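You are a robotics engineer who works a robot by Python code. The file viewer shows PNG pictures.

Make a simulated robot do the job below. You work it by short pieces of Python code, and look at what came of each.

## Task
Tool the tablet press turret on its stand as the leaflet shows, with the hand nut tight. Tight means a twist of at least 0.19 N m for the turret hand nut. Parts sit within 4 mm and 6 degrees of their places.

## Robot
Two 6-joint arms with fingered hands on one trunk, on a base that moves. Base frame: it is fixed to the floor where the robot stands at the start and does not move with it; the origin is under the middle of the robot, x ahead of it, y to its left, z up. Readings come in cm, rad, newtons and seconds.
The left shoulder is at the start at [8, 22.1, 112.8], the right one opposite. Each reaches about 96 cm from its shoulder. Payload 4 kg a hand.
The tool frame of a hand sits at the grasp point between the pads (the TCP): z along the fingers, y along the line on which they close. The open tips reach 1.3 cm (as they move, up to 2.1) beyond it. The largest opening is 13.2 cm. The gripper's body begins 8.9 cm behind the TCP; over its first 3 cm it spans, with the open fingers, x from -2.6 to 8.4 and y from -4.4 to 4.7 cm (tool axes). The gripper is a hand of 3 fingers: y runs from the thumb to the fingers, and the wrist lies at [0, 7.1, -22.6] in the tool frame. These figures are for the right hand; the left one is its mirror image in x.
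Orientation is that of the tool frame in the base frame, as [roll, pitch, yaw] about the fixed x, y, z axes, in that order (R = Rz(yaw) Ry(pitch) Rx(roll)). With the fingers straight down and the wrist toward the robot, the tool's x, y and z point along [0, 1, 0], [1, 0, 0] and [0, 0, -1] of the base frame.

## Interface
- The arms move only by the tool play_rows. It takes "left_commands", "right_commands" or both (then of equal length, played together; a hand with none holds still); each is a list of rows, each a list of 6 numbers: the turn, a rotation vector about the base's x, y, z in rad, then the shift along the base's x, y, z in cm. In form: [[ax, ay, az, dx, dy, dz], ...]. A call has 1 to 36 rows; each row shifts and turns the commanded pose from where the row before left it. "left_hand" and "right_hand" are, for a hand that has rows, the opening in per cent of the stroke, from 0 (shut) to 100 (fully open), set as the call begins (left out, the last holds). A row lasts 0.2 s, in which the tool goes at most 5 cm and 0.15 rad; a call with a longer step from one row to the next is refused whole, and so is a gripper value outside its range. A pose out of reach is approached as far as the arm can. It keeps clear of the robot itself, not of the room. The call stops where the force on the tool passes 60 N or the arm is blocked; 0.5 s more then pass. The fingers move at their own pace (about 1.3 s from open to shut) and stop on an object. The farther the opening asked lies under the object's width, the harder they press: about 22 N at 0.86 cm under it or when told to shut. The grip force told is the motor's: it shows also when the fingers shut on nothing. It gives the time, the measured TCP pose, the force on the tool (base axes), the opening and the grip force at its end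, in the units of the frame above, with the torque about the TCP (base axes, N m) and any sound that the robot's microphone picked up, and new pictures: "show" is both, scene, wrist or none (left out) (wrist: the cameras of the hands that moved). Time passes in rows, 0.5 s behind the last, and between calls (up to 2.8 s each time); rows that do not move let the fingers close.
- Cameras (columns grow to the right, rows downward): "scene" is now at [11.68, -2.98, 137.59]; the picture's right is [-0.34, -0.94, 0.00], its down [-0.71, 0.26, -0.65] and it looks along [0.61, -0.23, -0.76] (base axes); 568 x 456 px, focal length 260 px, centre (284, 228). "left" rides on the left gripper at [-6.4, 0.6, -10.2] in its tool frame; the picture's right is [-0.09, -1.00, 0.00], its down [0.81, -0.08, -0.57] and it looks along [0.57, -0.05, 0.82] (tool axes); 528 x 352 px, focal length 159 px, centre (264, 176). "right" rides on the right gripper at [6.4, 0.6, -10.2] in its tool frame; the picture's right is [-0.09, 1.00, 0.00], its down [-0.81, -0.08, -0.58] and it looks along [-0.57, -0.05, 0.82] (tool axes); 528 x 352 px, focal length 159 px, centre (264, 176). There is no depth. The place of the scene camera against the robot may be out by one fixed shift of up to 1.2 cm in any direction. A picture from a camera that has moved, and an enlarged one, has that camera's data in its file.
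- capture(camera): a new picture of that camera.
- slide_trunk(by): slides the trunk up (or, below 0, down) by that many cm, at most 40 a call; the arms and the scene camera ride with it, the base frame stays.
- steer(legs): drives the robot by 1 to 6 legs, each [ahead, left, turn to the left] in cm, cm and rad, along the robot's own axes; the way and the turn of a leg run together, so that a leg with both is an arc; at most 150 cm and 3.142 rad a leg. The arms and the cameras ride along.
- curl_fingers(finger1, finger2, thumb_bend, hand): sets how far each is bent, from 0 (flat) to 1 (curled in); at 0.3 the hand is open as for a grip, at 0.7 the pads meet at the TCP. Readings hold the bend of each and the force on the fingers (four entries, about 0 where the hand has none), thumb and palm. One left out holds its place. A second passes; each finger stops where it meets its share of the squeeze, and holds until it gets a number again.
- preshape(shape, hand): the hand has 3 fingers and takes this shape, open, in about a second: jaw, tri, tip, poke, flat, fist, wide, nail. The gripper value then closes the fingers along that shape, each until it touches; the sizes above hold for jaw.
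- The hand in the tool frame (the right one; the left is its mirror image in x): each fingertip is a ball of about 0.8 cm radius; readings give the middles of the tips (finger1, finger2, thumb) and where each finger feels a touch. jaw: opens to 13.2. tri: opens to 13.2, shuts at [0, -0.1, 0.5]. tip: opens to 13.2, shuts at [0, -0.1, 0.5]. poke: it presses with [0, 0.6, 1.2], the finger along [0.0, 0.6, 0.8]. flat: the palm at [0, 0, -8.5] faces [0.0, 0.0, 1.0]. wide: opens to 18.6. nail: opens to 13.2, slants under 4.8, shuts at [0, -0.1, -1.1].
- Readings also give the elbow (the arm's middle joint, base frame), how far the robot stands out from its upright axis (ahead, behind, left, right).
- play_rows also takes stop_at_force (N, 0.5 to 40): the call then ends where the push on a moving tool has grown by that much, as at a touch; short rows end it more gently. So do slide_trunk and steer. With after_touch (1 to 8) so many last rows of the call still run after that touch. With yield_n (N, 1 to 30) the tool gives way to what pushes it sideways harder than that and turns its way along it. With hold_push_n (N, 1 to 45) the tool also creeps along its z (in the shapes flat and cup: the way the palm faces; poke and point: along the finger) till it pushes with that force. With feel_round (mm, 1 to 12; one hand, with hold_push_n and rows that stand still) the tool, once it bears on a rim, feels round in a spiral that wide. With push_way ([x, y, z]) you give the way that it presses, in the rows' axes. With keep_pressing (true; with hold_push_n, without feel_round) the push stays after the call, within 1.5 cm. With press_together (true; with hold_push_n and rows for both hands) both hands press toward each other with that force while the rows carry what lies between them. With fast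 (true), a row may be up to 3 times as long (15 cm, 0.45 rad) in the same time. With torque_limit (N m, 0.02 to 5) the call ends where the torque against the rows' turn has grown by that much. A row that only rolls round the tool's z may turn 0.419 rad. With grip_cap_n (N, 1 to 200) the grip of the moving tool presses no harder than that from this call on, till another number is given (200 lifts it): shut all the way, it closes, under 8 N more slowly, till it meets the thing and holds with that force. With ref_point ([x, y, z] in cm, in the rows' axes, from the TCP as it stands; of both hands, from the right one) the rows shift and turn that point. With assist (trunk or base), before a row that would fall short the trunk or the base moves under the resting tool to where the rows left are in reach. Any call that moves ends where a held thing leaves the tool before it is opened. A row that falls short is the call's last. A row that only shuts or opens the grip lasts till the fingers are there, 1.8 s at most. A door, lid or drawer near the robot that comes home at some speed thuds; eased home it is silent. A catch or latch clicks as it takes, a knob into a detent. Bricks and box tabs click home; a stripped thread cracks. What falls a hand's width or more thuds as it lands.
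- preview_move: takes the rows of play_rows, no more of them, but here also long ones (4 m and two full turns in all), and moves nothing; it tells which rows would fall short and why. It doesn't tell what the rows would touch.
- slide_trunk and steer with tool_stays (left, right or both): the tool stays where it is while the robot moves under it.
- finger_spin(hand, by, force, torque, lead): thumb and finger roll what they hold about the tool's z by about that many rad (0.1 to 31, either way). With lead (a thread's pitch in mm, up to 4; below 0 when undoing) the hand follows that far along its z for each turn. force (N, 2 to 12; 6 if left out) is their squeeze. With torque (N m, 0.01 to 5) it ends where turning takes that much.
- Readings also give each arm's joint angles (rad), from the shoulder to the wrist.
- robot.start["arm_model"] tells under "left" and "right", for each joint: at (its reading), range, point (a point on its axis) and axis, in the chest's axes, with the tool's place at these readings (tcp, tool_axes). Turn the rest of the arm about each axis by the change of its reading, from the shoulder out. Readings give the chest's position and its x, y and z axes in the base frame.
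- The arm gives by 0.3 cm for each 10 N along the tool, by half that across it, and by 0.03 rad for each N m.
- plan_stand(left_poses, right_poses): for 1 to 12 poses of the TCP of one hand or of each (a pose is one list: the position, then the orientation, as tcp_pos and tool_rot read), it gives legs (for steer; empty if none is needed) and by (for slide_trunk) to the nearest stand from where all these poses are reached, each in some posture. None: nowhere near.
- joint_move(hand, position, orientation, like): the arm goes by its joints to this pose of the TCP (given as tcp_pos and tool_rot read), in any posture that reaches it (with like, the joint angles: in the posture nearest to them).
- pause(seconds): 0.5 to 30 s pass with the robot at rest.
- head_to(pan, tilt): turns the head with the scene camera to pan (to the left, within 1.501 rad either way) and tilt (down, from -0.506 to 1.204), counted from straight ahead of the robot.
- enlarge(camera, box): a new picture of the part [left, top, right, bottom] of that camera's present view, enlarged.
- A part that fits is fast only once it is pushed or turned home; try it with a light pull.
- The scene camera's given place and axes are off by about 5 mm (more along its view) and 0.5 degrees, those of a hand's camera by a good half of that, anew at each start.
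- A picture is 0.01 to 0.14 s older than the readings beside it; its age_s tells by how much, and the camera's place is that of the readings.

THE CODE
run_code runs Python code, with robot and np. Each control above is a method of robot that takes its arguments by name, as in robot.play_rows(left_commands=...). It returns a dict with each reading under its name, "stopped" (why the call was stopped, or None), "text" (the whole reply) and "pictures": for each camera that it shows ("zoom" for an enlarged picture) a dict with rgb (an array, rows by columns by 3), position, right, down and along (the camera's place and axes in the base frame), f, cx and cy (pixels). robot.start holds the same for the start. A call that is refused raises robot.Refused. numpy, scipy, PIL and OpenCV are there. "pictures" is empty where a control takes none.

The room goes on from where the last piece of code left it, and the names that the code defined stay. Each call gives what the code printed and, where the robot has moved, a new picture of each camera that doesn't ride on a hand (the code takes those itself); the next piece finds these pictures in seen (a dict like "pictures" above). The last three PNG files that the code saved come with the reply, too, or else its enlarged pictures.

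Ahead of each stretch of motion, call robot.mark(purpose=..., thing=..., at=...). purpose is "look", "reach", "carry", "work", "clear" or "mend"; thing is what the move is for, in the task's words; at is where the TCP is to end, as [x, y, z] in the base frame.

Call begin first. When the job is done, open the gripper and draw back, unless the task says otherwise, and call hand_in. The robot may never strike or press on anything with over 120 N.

Request:
begin()

```text
The code runs in /workdir/runs/start0.
clock: 0.0
left_tcp_pos: [68.87, 44.29, 59.65]
left_tool_rot: [2.667, -0.165, 1.611]
left_wrist_force: [-0.6, 0.0, 0.3]
left_wrist_torque: [0.03, -0.01, -0.02]
left_opening: 13.17
left_grip_force: 0.1
left_shape: jaw
left_bend: [0.3, 0.3, 0.3]
left_finger forces: [0.1, 0.0, 0.0, 0.1, 0.0, 0.0]
left_fingertips: [[-1.19, 7.43, 0.51], [1.25, 7.44, 0.48], [-0.05, -7.42, 0.41]]
left_joint angles: [0.311, 0.634, 0.0, 0.993, -0.22, -1.796, -0.283]
left_elbow: [32.09, 29.72, 84.76]
right_tcp_pos: [22.81, -25.07, 126.01]
right_tool_rot: [-3.139, 0.0, 1.57]
right_wrist_force: [-0.4, 0.4, 0.0]
right_wrist_torque: [0.02, 0.0, -0.01]
right_opening: 13.2
right_grip_force: 0.1
right_shape: jaw
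right_bend: [0.3, 0.3, 0.3]
right_finger forces: [0.0, 0.0, 0.1, 0.0, 0.0, 0.0]
right_fingertips: [[1.24, 7.39, 0.56], [-1.25, 7.36, 0.54], [0.03, -7.5, 0.44]]
right_joint angles: [0.143, 1.607, 0.0, 2.115, 0.096, 1.868, -0.082]
right_elbow: [44.76, -27.67, 117.79]
trunk travel left (down, up): [-38.0, 46.0]
robot x, y, heading: [-0.23, -0.42, 0.004]
stands out: [76.9, 29.0, 46.5, 33.1]
chest position: [0.43, 0.01, 112.81]
chest axes: [[1.0, 0.0, -0.0032], [0.0, 1.0, -0.0003], [0.0032, 0.0003, 1.0]]
head pan, tilt: [-0.353, 0.86]
at 0 s; pictures: scene
```

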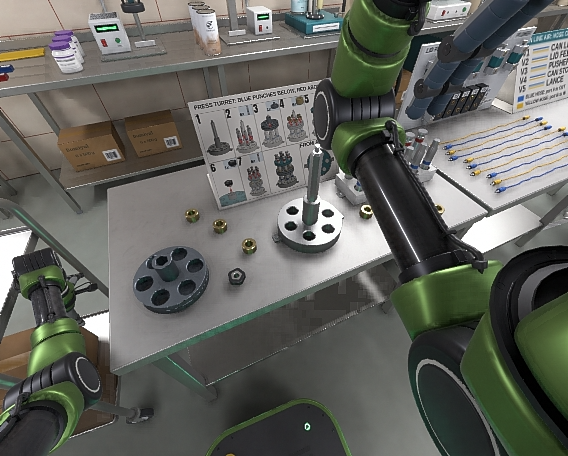

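```python
from PIL import Image
import numpy as np
print(robot.start.keys())
print(robot.start["arm_model"])
r=robot.enlarge(camera="scene", box=[185,75,345,215])
print(r['text'])
z=r['pictures']['zoom']; print({k:v for k,v in z.items() if k!='rgb'}, z['rgb'].shape)
Image.fromarray(z['rgb']).save('a.png')
r=robot.capture(camera="right"); Image.fromarray(r['pictures']['right']['rgb']).save('b.png')
r=robot.capture(camera="left"); Image.fromarray(r['pictures']['left']['rgb']).save('c.png')
```

```text
dict_keys(['stopped', 'text', 'clock', 'left_tcp_pos', 'left_tool_rot', 'left_wrist_force', 'left_wrist_torque', 'left_opening', 'left_grip_force', 'left_shape', 'left_bend', 'left_finger forces', 'left_fingertips', 'left_joint angles', 'left_elbow', 'right_tcp_pos', 'right_tool_rot', 'right_wrist_force', 'right_wrist_torque', 'right_opening', 'right_grip_force', 'right_shape', 'right_bend', 'right_finger forces', 'right_fingertips', 'right_joint angles', 'right_elbow', 'trunk travel left (down, up)', 'robot x, y, heading', 'stands out', 'chest position', 'chest axes', 'head pan, tilt', 'pictures', 'arm_model'])
{'left': {'at': [0.31032, 0.63355, 0.0, 0.99327, -0.22044, -1.79542, -0.28257], 'range': [[-1.8675, 1.8675], [-1.15192, 2.16421], [0.0, 0.0], [0.03491, 2.56563], [-2.86234, 2.86234], [-2.00713, 2.00713], [-3.00197, 3.00197]], 'point': [[7.61, 22.05, 10.41], [7.64, 22.05, 0.05], [14.01, 24.08, -9.0], [31.78, 29.77, -27.85], [42.4, 33.17, -30.99], [64.5, 40.26, -29.62], [62.94, 41.32, -36.36]], 'axis': [[-0.0032, -0.0003, 1.0], [0.3054, -0.9522, 0.0007], [0.0, 0.0, 0.0], [0.3054, -0.9522, 0.0007], [-0.9506, -0.3049, -0.059], [0.3103, -0.9254, -0.2175], [0.2232, -0.1515, 0.9629]], 'slides': [False, False, False, False, False, False, False], 'tcp': [68.48, 44.26, -52.58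], 'tool_axes': [[-0.0403, 0.9856, 0.1644], [0.8896, -0.0395, 0.4551], [0.4551, 0.1646, -0.8751]]}, 'right': {'at': [0.14399, 1.60832, 0.0, 2.11551, 0.09617, 1.86733, -0.08255], 'range': [[-1.8675, 1.8675], [-1.15192, 2.16421], [0.0, 0.0], [0.03491, 2.56563], [-2.86234, 2.86234], [-2.00713, 2.00713], [-3.00197, 3.00197]], 'point': [[7.61, -22.12, 10.39], [7.64, -22.12, 0.03], [18.77, -23.73, 0.49], [44.57, -27.47, 5.35], [41.71, -27.07, 16.56], [29.0, -25.24, 35.95], [24.53, -25.24, 30.56]], 'axis': [[0.0032, 0.0003, -1.0], [-0.1435, -0.9897, -0.0008], [0.0, 0.0, 0.0], [-0.1435, -0.9897, -0.0008], [-0.5468, 0.0786, 0.8335], [-0.0635, -0.9966, 0.0523], [-0.6386, 0.0003, -0.7695]], 'slides': [False, False, False, False, False, False, False], 'tcp': [22.05, -25.23, 13.35], 'tool_axes': [[0.0001, 1.0, 0.0003], [1.0, -0.0001, 0.0054], [0.0054, 0.0003, -1.0]]}}
3.26 times; it has an f, cx and cy of its own
{'position': array([ 11.68,  -2.98, 137.59]), 'right': array([-0.3447, -0.9387,  0.0014]), 'down': array([-0.7135,  0.261 , -0.6502]), 'along': array([ 0.61  , -0.2251, -0.7598]), 'f': 848.6, 'cx': 345.9, 'cy': 498.3, 'age_s': 0.042} (456, 568, 3)
at 0 s; pictures: a.png, b.png, c.png
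```

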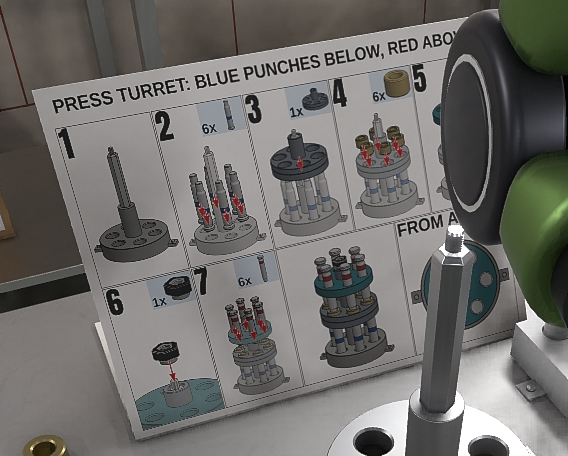

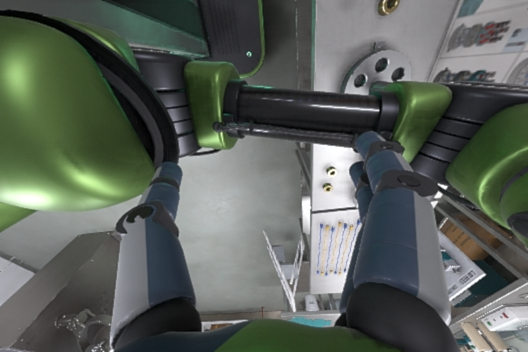

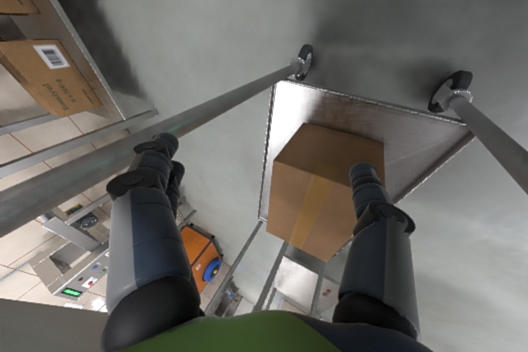

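```python
def zoom(box, name, cam="scene", up=2):
    r=robot.enlarge(camera=cam, box=box)
    z=r['pictures']['zoom']
    im=Image.fromarray(z['rgb'])
    if up!=1: im=im.resize((im.width*up, im.height*up), Image.LANCZOS)
    im.save(name)
    return z
z1=zoom([195,95,290,171],'a.png')
z2=zoom([210,135,305,211],'b.png')
z3=zoom([120,190,290,326],'c.png')
```

```text
at 0 s; pictures: a.png, b.png, c.png
```

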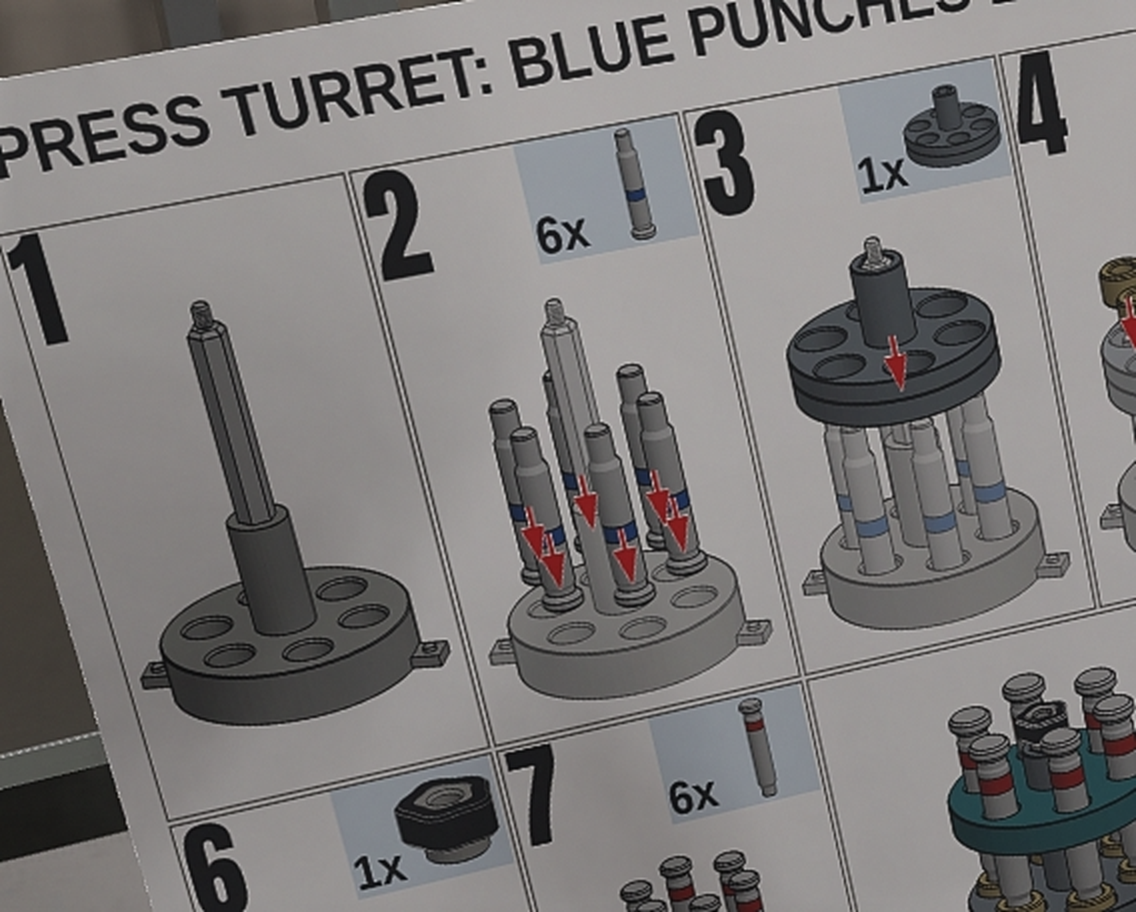

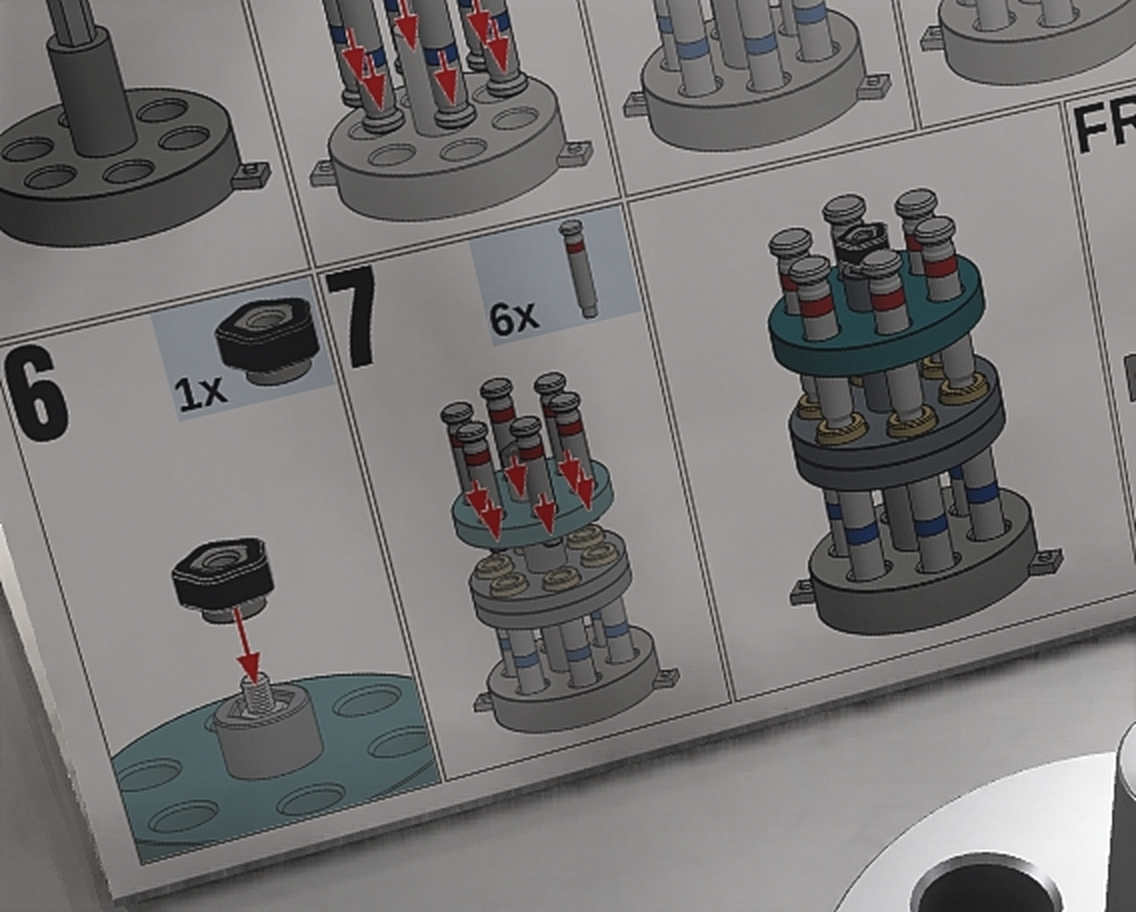

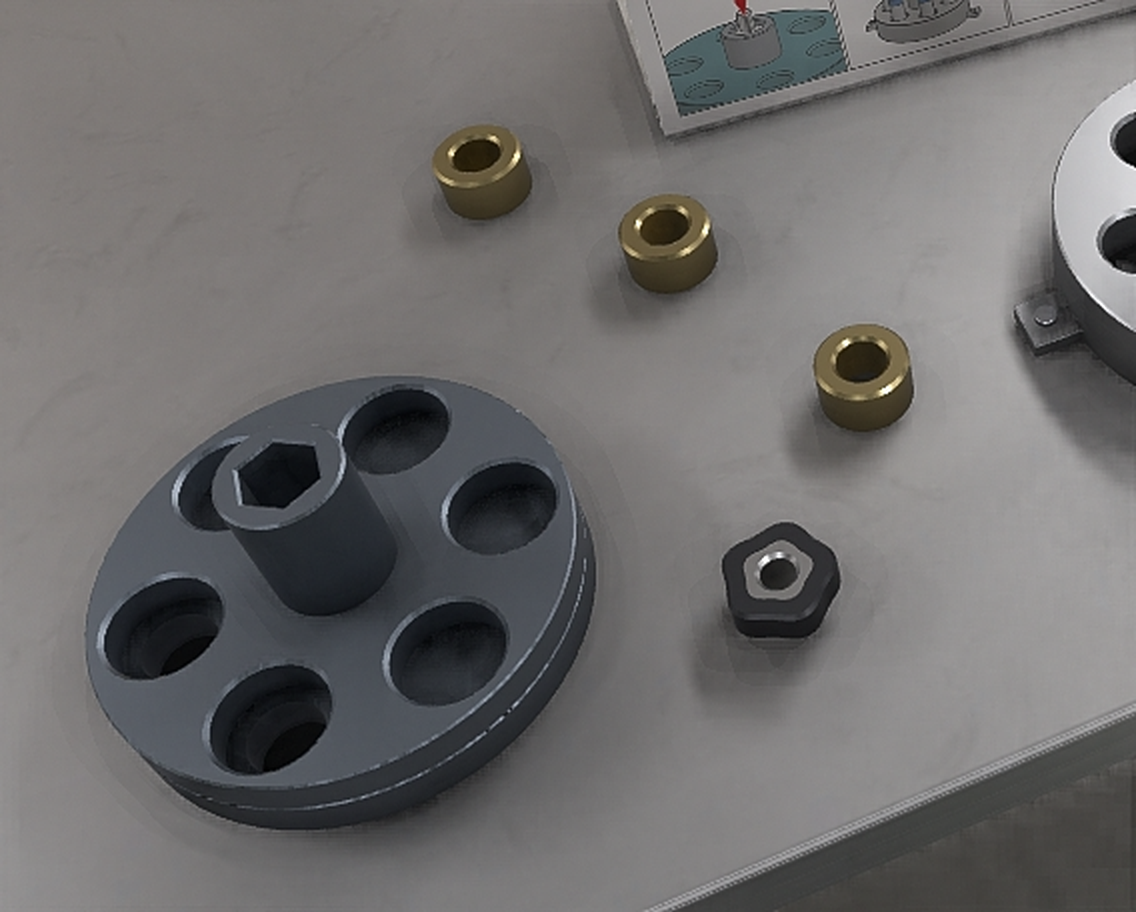

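```python
z1=zoom([250,140,385,260],'a.png')
z2=zoom([325,115,470,231],'b.png')
z3=zoom([260,80,355,156],'c.png')
```

```text
at 0 s; pictures: a.png, b.png, c.png
```

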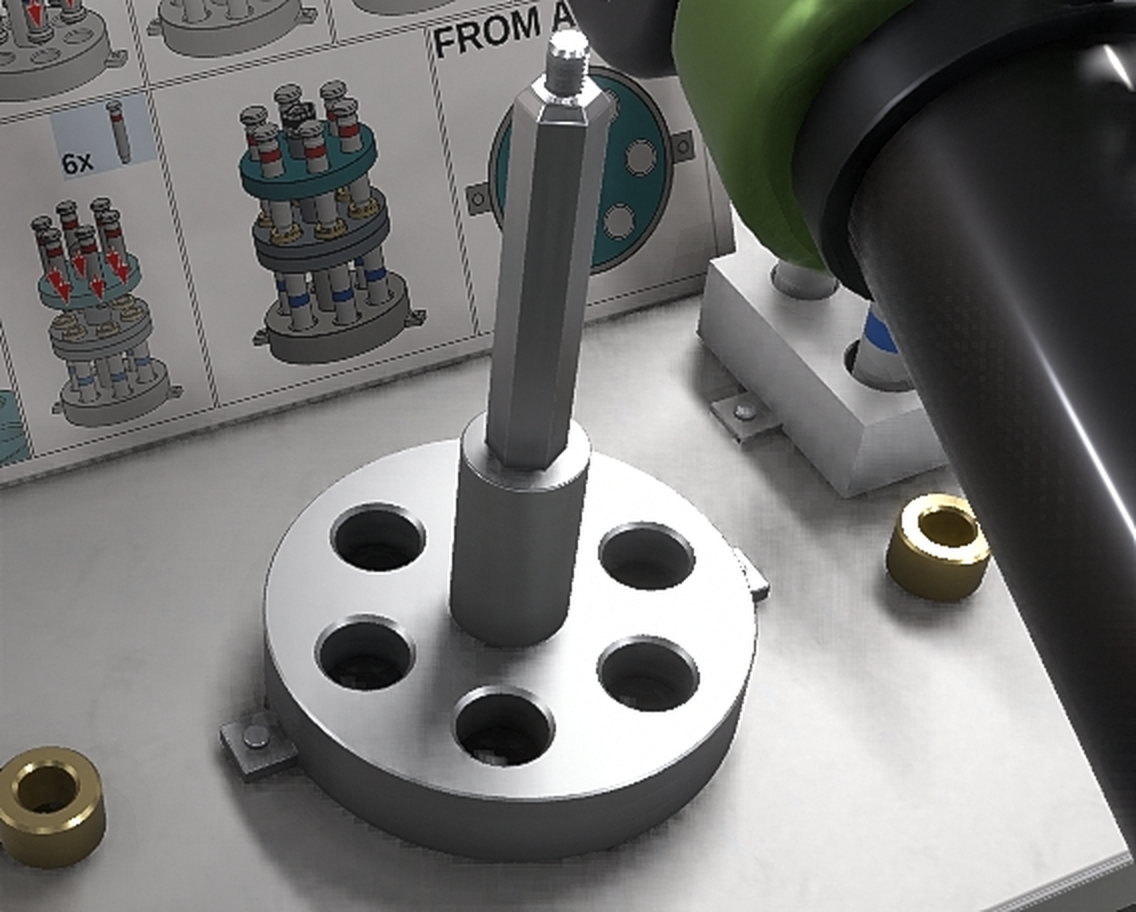

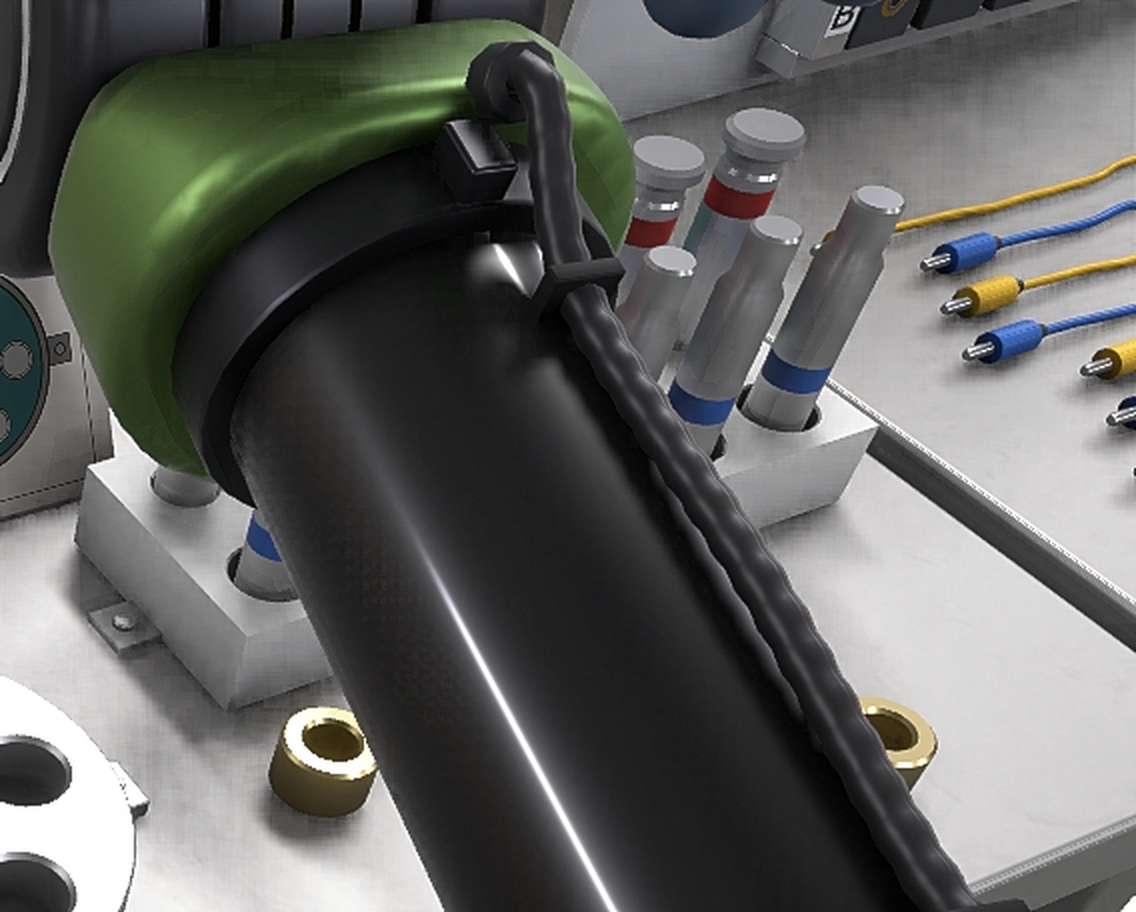

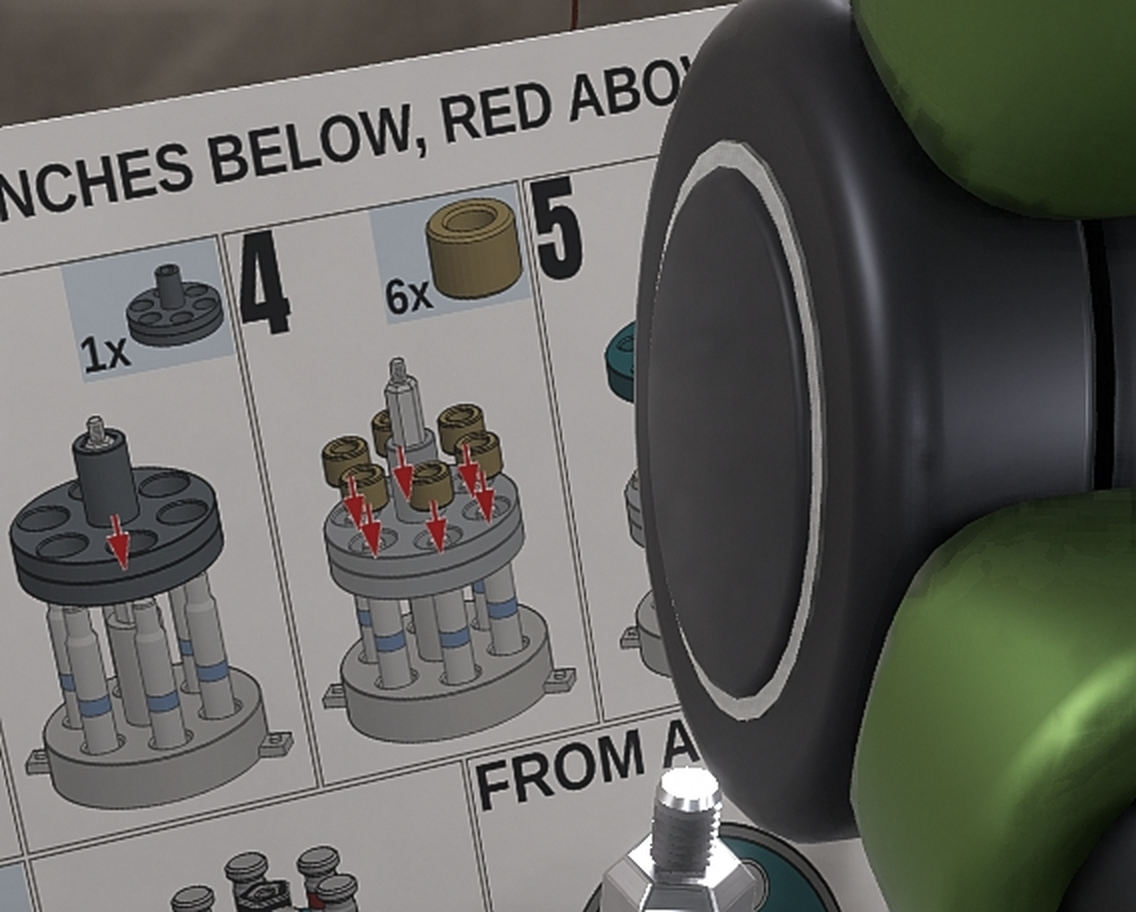

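```python
import pickle
def ray(p,u,v):
    d=np.array(p['along'])+np.array(p['right'])*(u-p['cx'])/p['f']+np.array(p['down'])*(v-p['cy'])/p['f']
    return np.array(p['position'],float), d/np.linalg.norm(d)
def onz(p,u,v,z):
    o,d=ray(p,u,v); return o+d*(z-o[2])/d[2]
def proj(p,X):
    X=np.asarray(X,float)-np.array(p['position'])
    a=X@np.array(p['along'])
    return np.stack([p['cx']+p['f']*(X@np.array(p['right']))/a, p['cy']+p['f']*(X@np.array(p['down']))/a],-1)
def tri(rays):
    A=np.zeros((3,3));b=np.zeros(3)
    for o,d in rays:
        M=np.eye(3)-np.outer(d,d);A+=M;b+=M@o
    X=np.linalg.solve(A,b)
    return X,[float(np.linalg.norm(np.cross(X-o,d))) for o,d in rays]
S0=robot.capture(camera="scene")['pictures']['scene']
R0=robot.capture(camera="right")['pictures']['right']
Zs_stand=z1
zr1=zoom([320,0,470,100],'a.png',cam='right')
zr2=zoom([290,130,440,230],'b.png',cam='right')
zr3=zoom([420,0,528,100],'c.png',cam='right')
for z in (zr1,zr2): print({k:v for k,v in z.items() if k!='rgb'}, z['rgb'].shape)
```

```text
{'position': array([ 23.29, -18.73, 136.14]), 'right': array([ 0.9958, -0.092 , -0.0011]), 'down': array([-0.0745, -0.8134,  0.5769]), 'along': array([-0.0539, -0.5745, -0.8167]), 'f': 560.3, 'cx': -197.1, 'cy': 619.5, 'age_s': 0.029} (352, 528, 3)
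{'position': array([ 23.29, -18.73, 136.14]), 'right': array([ 0.9958, -0.092 , -0.0011]), 'down': array([-0.0745, -0.8134,  0.5769]), 'along': array([-0.0539, -0.5745, -0.8167]), 'f': 560.3, 'cx': -91.5, 'cy': 161.9, 'age_s': 0.029} (352, 528, 3)
at 0 s; pictures: a.png, b.png, c.png
```

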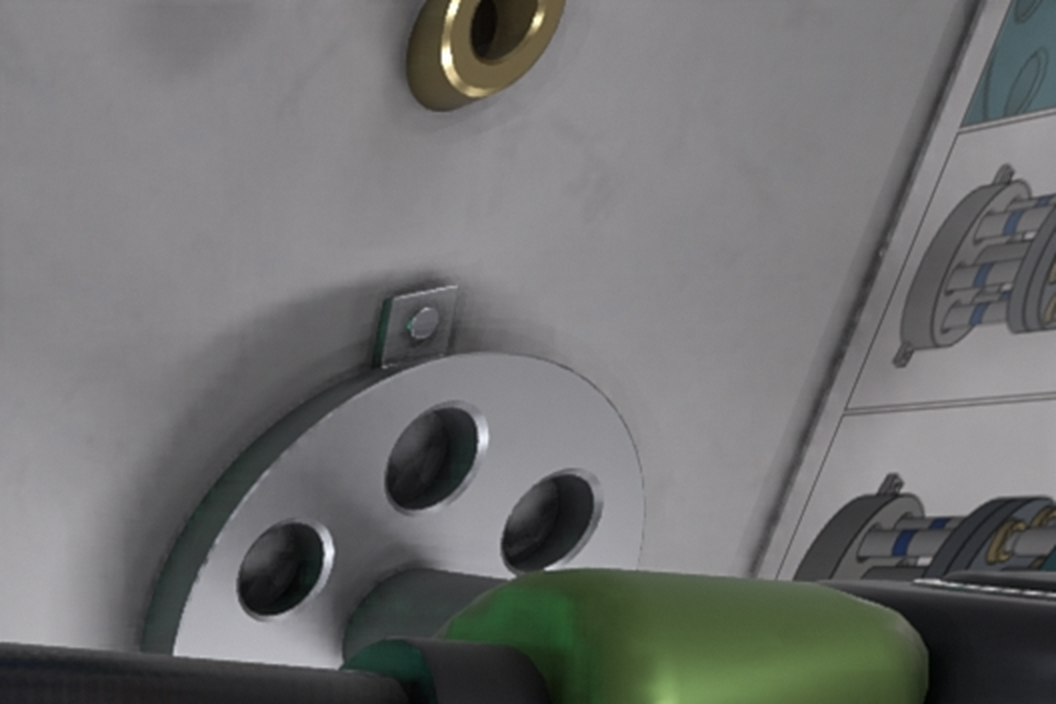

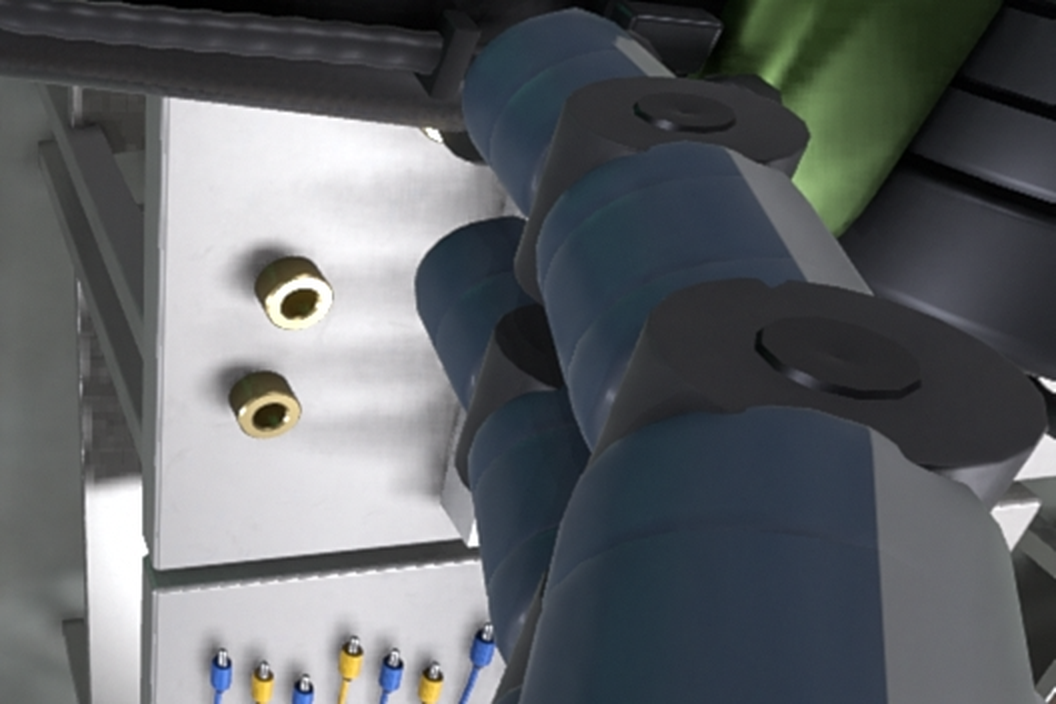

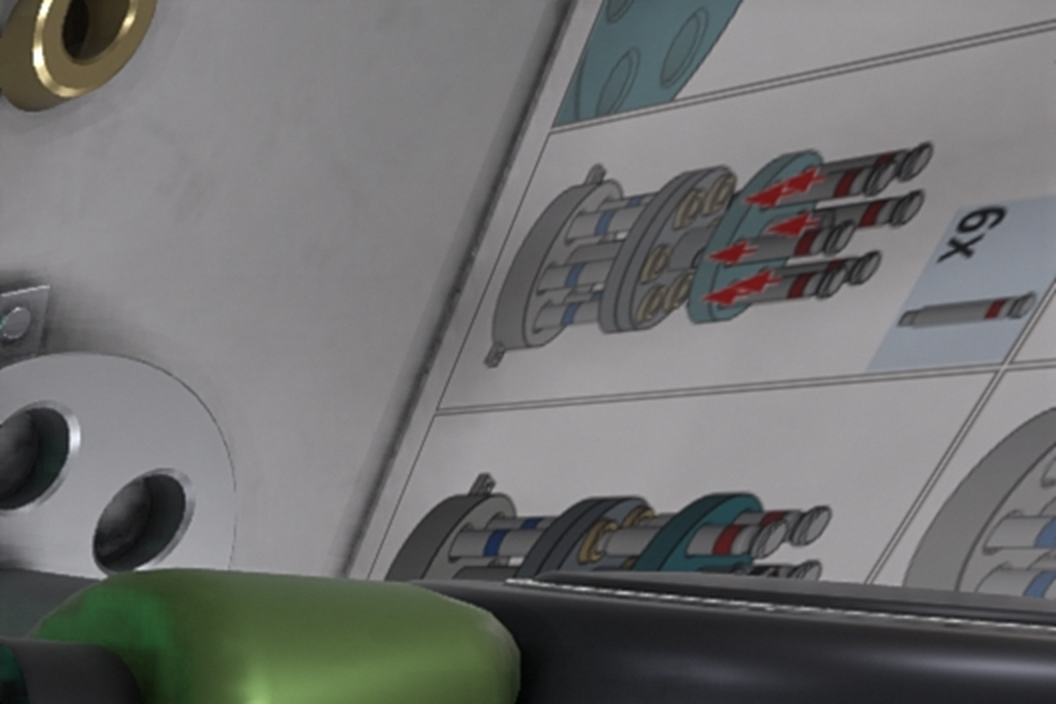

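```python
def rz(p,u,v,up=2): return ray(p,(u+0.5)/up-0.5,(v+0.5)/up-0.5)
for a,b in [((255,736),(424,322)),((365,652),(437,457)),((378,537),(552,522)),((504,726),(285,568))]:
    print(tri([rz(Zs_stand,*a),rz(zr1,*b)]))
print(tri([rz(z2,885,725),rz(zr2,270,415)]))
print(robot.start['chest position'], robot.start['chest axes'])
```

```text
(array([ 56.57524525, -17.4408236 ,  78.2338886 ]), [0.356978056566289, 0.3569780565663029])
(array([ 56.75482581, -21.92643765,  81.19892985]), [0.3224064298290779, 0.32240642982906675])
(array([ 62.40487962, -24.67272768,  80.97260987]), [0.3343228693030923, 0.33432286930308935])
(array([ 51.43819461, -25.26912503,  81.56330858]), [0.30570770175687134, 0.30570770175684703])
(array([ 47.1560977 , -65.09511218,  83.02132167]), [0.4211646461051837, 0.42116464610516163])
[0.43, 0.01, 112.81] [[1.0, 0.0, -0.0032], [0.0, 1.0, -0.0003], [0.0032, 0.0003, 1.0]]
at 0 s; pictures: none, as the robot has not moved
```

```python
print(tri([rz(z2,885,725),rz(zr2,300,303)]))
def oz(p,u,v,z,up=2):
    o,d=rz(p,u,v,up); return np.round(o+d*(z-o[2])/d[2],2)
print('stand holes')
for uv in [(365,652),(378,537),(504,726),(648,672),(646,555)]: print(oz(Zs_stand,*uv,81.2))
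print('edge',oz(Zs_stand,266,610,81.2),oz(Zs_stand,757,625,81.2),oz(Zs_stand,500,798,81.2))
print('hole w',oz(Zs_stand,452,726,81.2),oz(Zs_stand,556,726,81.2))
print('table corners',[oz(S0,u,v,77.6,1) for u,v in [(108,190),(113,370),(486,211),(425,168)]])
print('dies',[oz(S0,u,v,80,1) for u,v in [(192,213),(220,224),(249,244),(366,209),(439,208)]])
print('nut',oz(S0,236,275,80,1),'dietable',oz(S0,171,279,81,1))
print('leaflet',oz(S0,219,211,77.6,1),oz(S0,337,176,77.6,1))
print('rack',oz(z2,232,708,77.6),oz(z2,78,540,77.6),oz(z2,835,500,77.6))
```

```text
(array([ 38.73649058, -46.41812015,  98.70335155]), [1.6725857020467656, 1.6725857020467831])
stand holes
[ 57.1  -21.79  81.2 ]
[ 62.58 -24.47  81.2 ]
[ 52.   -25.28  81.2 ]
[ 52.53 -31.39  81.2 ]
[ 58.02 -34.03  81.2 ]
edge [ 60.4  -18.99  81.2 ] [ 53.22 -36.36  81.2 ] [ 49.04 -23.82  81.2 ]
hole w [ 52.65 -23.49  81.2 ] [ 51.35 -27.06  81.2 ]
table corners [array([96.99, 30.45, 77.6 ]), array([35.74, 25.71, 77.6 ]), array([ 44.28, -84.22,  77.6 ]), array([ 69.55, -81.09,  77.6 ])]
dies [array([73.25,  4.3 , 80.  ]), array([65.85, -2.86, 80.  ]), array([55.78, -8.95, 80.  ]), array([ 56.46, -46.63,  80.  ]), array([ 49.02, -68.26,  80.  ])]
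nut [47.44 -3.31 80.  ] dietable [51.19 11.89 81.  ]
leaflet [73.75 -3.64 77.6 ] [ 76.68 -47.58  77.6 ]
rack [ 61.17 -45.88  77.6 ] [ 73.07 -44.85  77.6 ] [ 63.61 -79.06  77.6 ]
at 0 s; pictures: none, as the robot has not moved
```

```python
zl=zoom([0,130,200,456],'a.png')
zb=zoom([140,240,440,456],'b.png')
from scipy.spatial.transform import Rotation as Rot
from scipy.optimize import least_squares
AM=robot.start['arm_model']
def fk(side,q,allp=False):
    m=AM[side]; R=np.eye(3); t=np.zeros(3); pts=[]
    for i in range(7):
        p=np.array(m['point'][i]); a=np.array(m['axis'][i])
        pts.append(R@p+t)
        if i==2: continue
        a=a/np.linalg.norm(a)
        Ri=Rot.from_rotvec(a*(q[i]-m['at'][i])).as_matrix()
        t=t+R@(p-Ri@p); R=R@Ri
    T=R@np.array(m['tcp'])+t; A=R@np.array(m['tool_axes']).T
    return (T,A,np.array(pts)) if allp else (T,A)
for s in ('left','right'):
    T,A,P=fk(s,[0]*7,True); print(s,T.round(2),'\n',A.round(3),'\n',P.round(2))
# post top
for z in (100,102,104,106,108): print(z,oz(Zs_stand,568,43,z))
print('base front',oz(S0,300,400,20,1),oz(S0,300,400,30,1))
```

```text
left [ 17.02  22.08 -93.45] 
 [[-0.     0.764  0.645]
 [ 1.    -0.     0.   ]
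 [ 0.     0.645 -0.764]] 
 [[ 7.610e+00  2.205e+01  1.041e+01]
 [ 7.640e+00  2.205e+01  5.000e-02]
 [ 7.670e+00  2.205e+01 -1.120e+01]
 [ 1.155e+01  2.206e+01 -3.744e+01]
 [ 7.790e+00  2.206e+01 -4.840e+01]
 [ 7.860e+00  2.207e+01 -7.165e+01]
 [ 7.880e+00  2.207e+01 -7.865e+01]]
right [ 17.03 -22.08 -93.47] 
 [[ 0.     0.764  0.645]
 [ 1.    -0.     0.   ]
 [ 0.     0.645 -0.764]] 
 [[ 7.610e+00 -2.212e+01  1.039e+01]
 [ 7.640e+00 -2.212e+01  3.000e-02]
 [ 7.680e+00 -2.211e+01 -1.123e+01]
 [ 1.156e+01 -2.210e+01 -3.746e+01]
 [ 7.810e+00 -2.210e+01 -4.841e+01]
 [ 7.870e+00 -2.209e+01 -7.167e+01]
 [ 7.900e+00 -2.209e+01 -7.867e+01]]
100 [ 65.38 -32.03 100.  ]
102 [ 62.53 -30.48 102.  ]
104 [ 59.67 -28.94 104.  ]
106 [ 56.81 -27.39 106.  ]
108 [ 53.95 -25.85 108.  ]
base front [ 23.32 -13.9   20.  ] [ 22.33 -12.97  30.  ]
at 0 s; pictures: a.png, b.png
```

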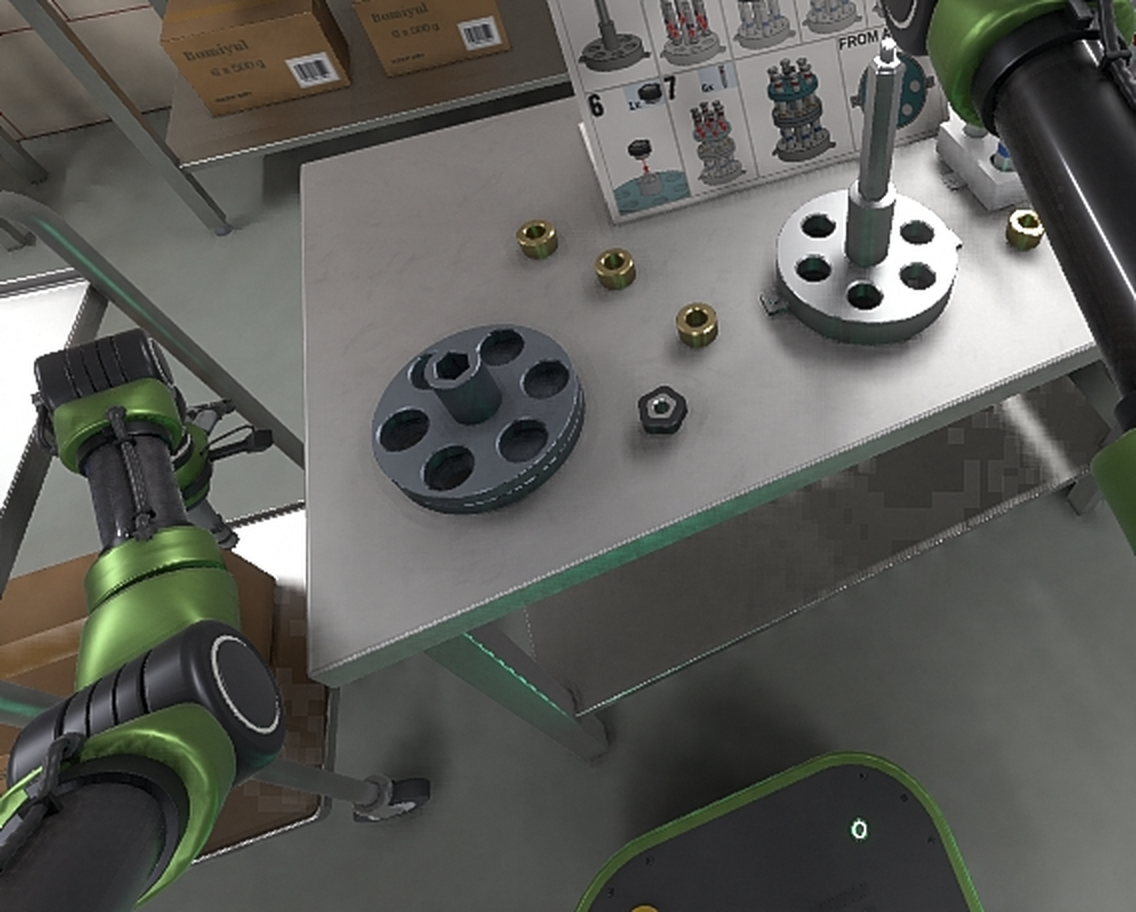

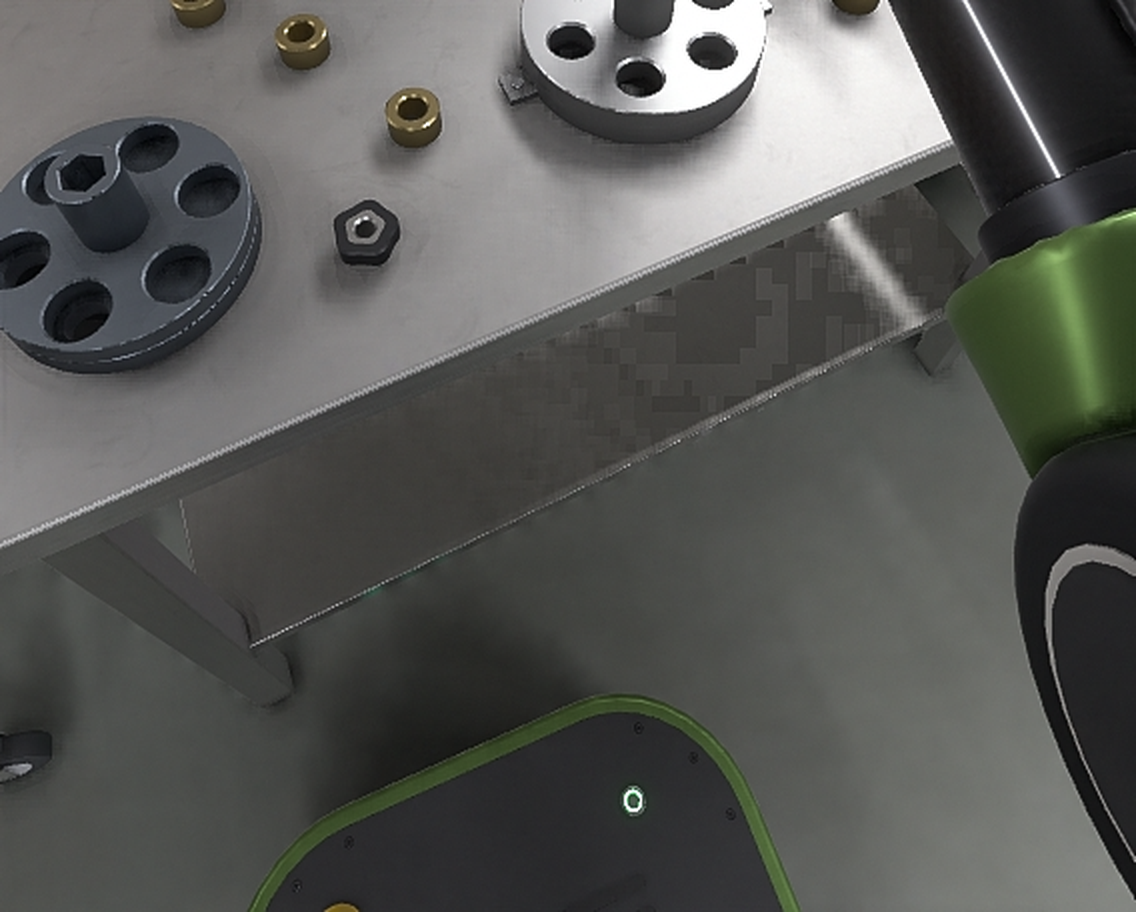

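```python
robot.mark(purpose="look", thing="the room around the left arm", at=[68.9,44.3,59.7])
r=robot.head_to(pan=0.65, tilt=0.75)
print(r['text'])
SL=r['pictures']['scene']
Image.fromarray(SL['rgb']).resize((1136,912),Image.LANCZOS).save('a.png')
```

```text
clock: 1.7
left_tcp_pos: [68.83, 44.26, 59.64]
left_tool_rot: [2.669, -0.165, 1.611]
left_wrist_force: [0.2, 0.6, -0.7]
left_wrist_torque: [0.0, 0.02, 0.01]
left_opening: 13.17
left_grip_force: 0.0
left_shape: jaw
left_bend: [0.3, 0.3, 0.3]
left_finger forces: [0.0, 0.0, 0.0, 0.0, 0.0, 0.0]
left_fingertips: [[-1.19, 7.43, 0.51], [1.25, 7.44, 0.48], [-0.05, -7.42, 0.41]]
left_joint angles: [0.311, 0.632, 0.0, 0.995, -0.22, -1.798, -0.283]
left_elbow: [31.83, 29.68, 84.68]
right_tcp_pos: [22.82, -25.08, 125.98]
right_tool_rot: [-3.139, 0.0, 1.57]
right_wrist_force: [0.0, -0.5, 0.0]
right_wrist_torque: [0.0, 0.01, -0.02]
right_opening: 13.2
right_grip_force: 0.0
right_shape: jaw
right_bend: [0.3, 0.3, 0.3]
right_finger forces: [0.0, 0.0, 0.0, 0.0, 0.0, 0.0]
right_fingertips: [[1.24, 7.39, 0.56], [-1.25, 7.36, 0.54], [0.03, -7.5, 0.44]]
right_joint angles: [0.145, 1.607, 0.0, 2.115, 0.096, 1.868, -0.082]
right_elbow: [44.81, -27.22, 117.82]
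trunk travel left (down, up): [-38.0, 46.0]
robot x, y, heading: [-0.23, -0.42, 0.004]
stands out: [76.9, 29.0, 46.5, 33.1]
chest position: [0.43, 0.02, 112.81]
chest axes: [[1.0, 0.0, -0.0032], [0.0, 1.0, -0.0003], [0.0032, 0.0003, 1.0]]
head pan, tilt: [0.651, 0.752]
at 2 s; pictures: scene, a.png
```

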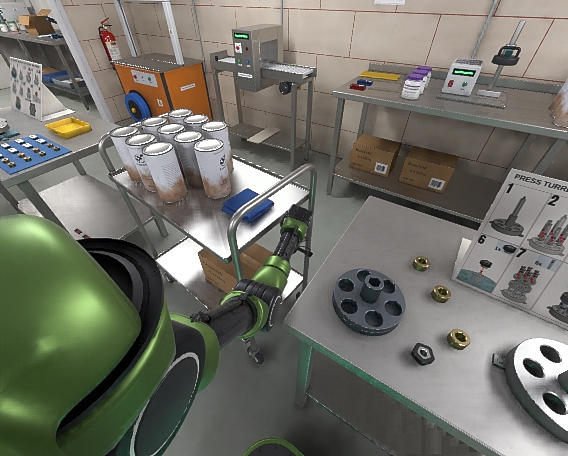

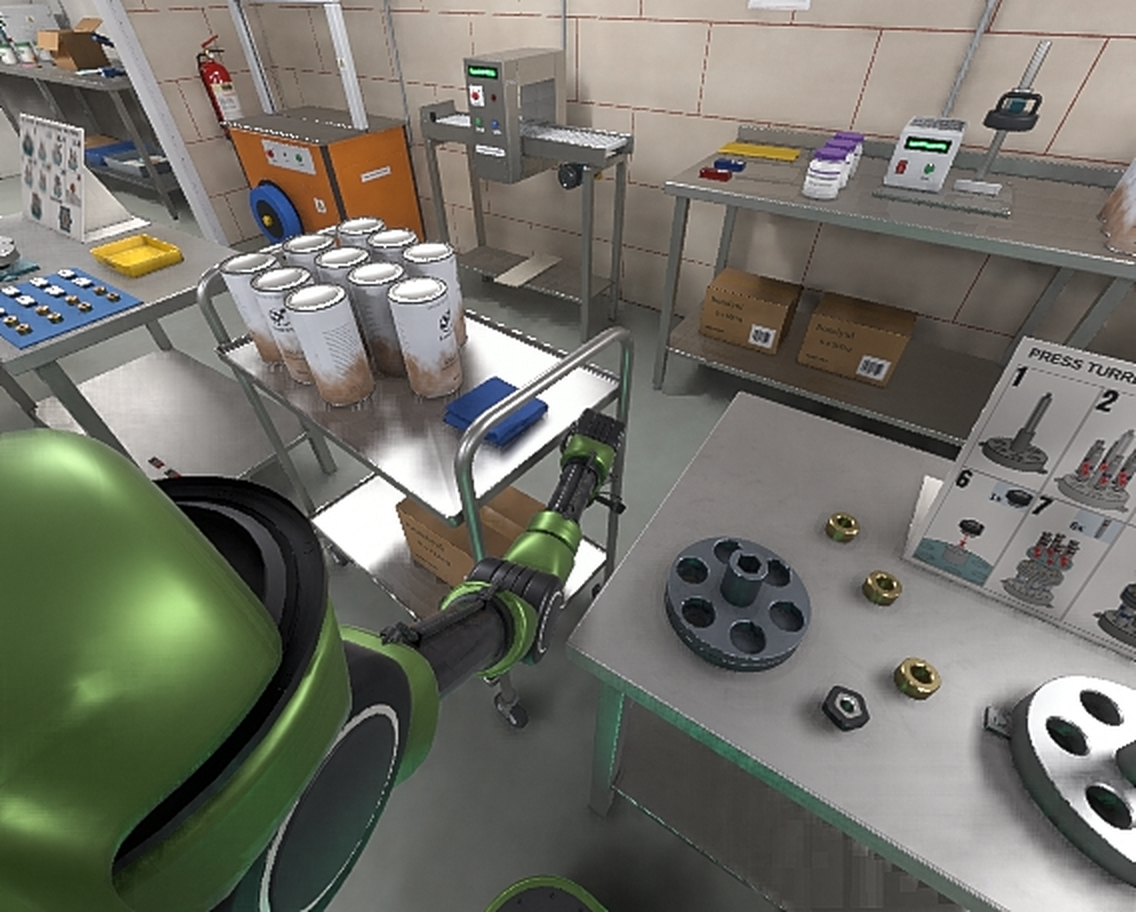

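```python
def axes0(side):
    m=AM[side]; R=np.eye(3); out=[]
    for i in range(7):
        a=np.array(m['axis'][i]); 
        if i==2: out.append(a); continue
        a=a/np.linalg.norm(a); out.append(R@a)
        R=R@Rot.from_rotvec(a*(0-m['at'][i])).as_matrix()
    return np.array(out)
AX={s:axes0(s) for s in AM}; print({s:AX[s].round(3).tolist() for s in AX})
Z0={s:fk(s,[0]*7,True) for s in AM}
def Rv(v): return Rot.from_rotvec(v).as_matrix()
def wrap(a): return (a+np.pi)%(2*np.pi)-np.pi
def ik(side,T,A,chest,head=0.0):
    # T,A in base frame; chest position; returns list of q
    C=Rv([0,0,head])@Rv([0,0.0032,0])
    T=C.T@(np.asarray(T,float)-chest); A=C.T@A
    T0,A0,P=Z0[side]; ax=AX[side]
    w=A0.T@(P[5]-T0); W=T+A@w
    S=P[1]; d=W-S
    sols=[]
    u=(P[3]-P[1])[[0,2]]; f=(P[5]-P[3])[[0,2]]; lu,lf=np.linalg.norm(u),np.linalg.norm(f)
    au=np.arctan2(u[0],-u[1]); af=np.arctan2(f[0],-f[1])
    Cc=Rv([0,0.0032,0]); dd=Cc@d
    for sg in (1,-1):
        yaw=np.arctan2(sg*dd[1],sg*dd[0]); q0=yaw*np.sign(ax[0][2])
        d2=Rv(ax[0]*q0).T@d
        L=np.hypot(d2[0],d2[2]); c=(L*L-lu*lu-lf*lf)/(2*lu*lf)
        if abs(c)>1: continue
        e=np.arccos(c); q3=e-(af-au)
        q1=np.arctan2(d2[0],-d2[2])-np.arctan2(lf*np.sin(e),lu+lf*np.cos(e))-au
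        R3=Rv(ax[0]*q0)@Rv(ax[1]*q1)@Rv(ax[3]*q3)
        M=R3.T@A@A0.T
        z=ax[4];y=ax[5]-z*(ax[5]@z);y/=np.linalg.norm(y);B=np.stack([np.cross(y,z),y,z],1)
        a,b,c=Rot.from_matrix(B.T@M@B).as_euler('ZYZ'); s6=np.sign(ax[6]@ax[4])
        for (a,b,c) in ((a,b,c),(wrap(a+np.pi),-b,wrap(c+np.pi))):
            sols.append(np.array([q0,wrap(q1),0,q3,a,b,c*s6]))
    return sols
def margin(side,q):
    rg=np.array(AM[side]['range']); m=np.minimum(q-rg[:,0],rg[:,1]-q); m[2]=9; return m.min()
def Rt(psi,tilt=0,tdir=None):
    # tool z down, tool y along heading psi (deg)
    p=np.radians(psi); y=np.array([np.cos(p),np.sin(p),0]); z=np.array([0,0,-1.]); return np.stack([np.cross(y,z),y,z],1)
st=robot.start
for s in AM:
    A=Rot.from_euler('xyz',st[s+'_tool_rot']).as_matrix()
    print(s,[q.round(3).tolist() for q in ik(s,st[s+'_tcp_pos'],A,np.array(st['chest position'])) if margin(s,q)>0], st[s+'_joint angles'])
def yawmap(side,T,chest,head=0):
    o=['','']
    for psi in range(-180,180,10):
        ss=ik(side,T,Rt(psi),np.array(chest),head)
        for k,sg in enumerate((-1,1)):
            m=[margin(side,q) for q in ss if np.sign(q[5])==sg]
            o[k]+= '#' if m and max(m)>0.1 else ('+' if m and max(m)>0 else '.')
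    return o[0]+'  '+o[1]
print(' '*28+'-180     -90      0        90')
for h in (113,125,135,145,155):
    for nm,T in [('stand91',(57.5,-28,91)),('stand105',(57.5,-28,105)),('stand120',(57.5,-28,120)),('rackfar',(66,-76,91)),('rackfar',(71,-76,106)),('teal',(85,-65,82)),('die',(49,-68,80))]:
        print(h,'%-9s %-14s'%(nm,T[2]),yawmap('right',T,(6,-30,h)))
```

```text
{'left': [[-0.003, -0.0, 1.0], [0.0, -1.0, -0.0], [0.0, 0.0, 0.0], [0.0, -1.0, -0.0], [-0.003, -0.0, 1.0], [0.0, -1.0, -0.0], [-0.003, -0.0, 1.0]], 'right': [[0.003, 0.0, -1.0], [-0.0, -1.0, -0.0], [0.0, 0.0, 0.0], [-0.0, -1.0, -0.0], [0.003, 0.0, -1.0], [-0.0, -1.0, -0.0], [0.003, 0.0, -1.0]]}
left [[0.31, 0.641, 0.0, 0.97, -0.22, -1.782, -0.279]] [0.311, 0.634, 0.0, 0.993, -0.22, -1.796, -0.283]
right [[0.135, 1.601, 0.0, 2.112, 0.091, 1.873, -0.076]] [0.143, 1.607, 0.0, 2.115, 0.096, 1.868, -0.082]
                            -180     -90      0        90
113 stand91   91             .+..................................  ....................................
113 stand105  105            ....................................  ....................................
113 stand120  120            ....................................  ....................................
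113 rackfar   91             ##++........................++##+..+  +#++........................++#+....
113 rackfar   106            +++...........................+++...  +++...........................++....
113 teal      82             +######....................#######+.  ..+####....................#####+...
113 die       80             #++..........................++#+..+  +++..........................+++....
125 stand91   91             ##..+####+......................++##  +.....###+......................++##
125 stand105  105            ....................................  ....................................
125 stand120  120            ....................................  ....................................
125 rackfar   91             #####+....................+#####+..+  +####+....................+####+....
125 rackfar   106            ###++......................++###+..+  +##++......................++##+....
125 teal      82             +####.........................####+.  .+###.........................###+..
125 die       80             #####+....................+######..#  +####+....................+####+....
135 stand91   91             ##+.+######+..................+#####  +.....#####+..................+#####
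135 stand105  105            #+..+###+........................++#  +.....##+........................++#
135 stand120  120            ....................................  ....................................
135 rackfar   91             #######+................+########..#  +######+................+######+....
135 rackfar   106            #####++...................+######..+  +####++...................+####+....
135 teal      82             ....................................  ....................................
135 die       80             #######+................+########..#  +######+................+######+....
145 stand91   91             ##+.#########++.............+#######  #....+#######++.............+#######
145 stand105  105            ##+.+######+...................+####  +.....#####+...................+####
145 stand120  120            ++...+++...........................+  +....+++...........................+
145 rackfar   91             ##########++........++###########..#  +#########++........++#########+....
145 rackfar   106            #######++...............+########..+  +######++...............+######+....
145 teal      82             ....................................  ....................................
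145 die       80             ##########+..........+###########+.#  ##########+..........+##########....
155 stand91   91             ##+.#############++++++++###########  #+...+###########++.....+###########
155 stand105  105            ##+.+########+...............+######  +....+#######+...............+######
155 stand120  120            ##..+####++.....................+###  +.....###++.....................+###
155 rackfar   91             ########................#########+.#  ########................########....
155 rackfar   106            ###########..........############+.#  +##########..........##########+....
155 teal      82             ....................................  ....................................
155 die       80             #################################++#  ############+......+#############..+
at 2 s; pictures: none, as the robot has not moved
```

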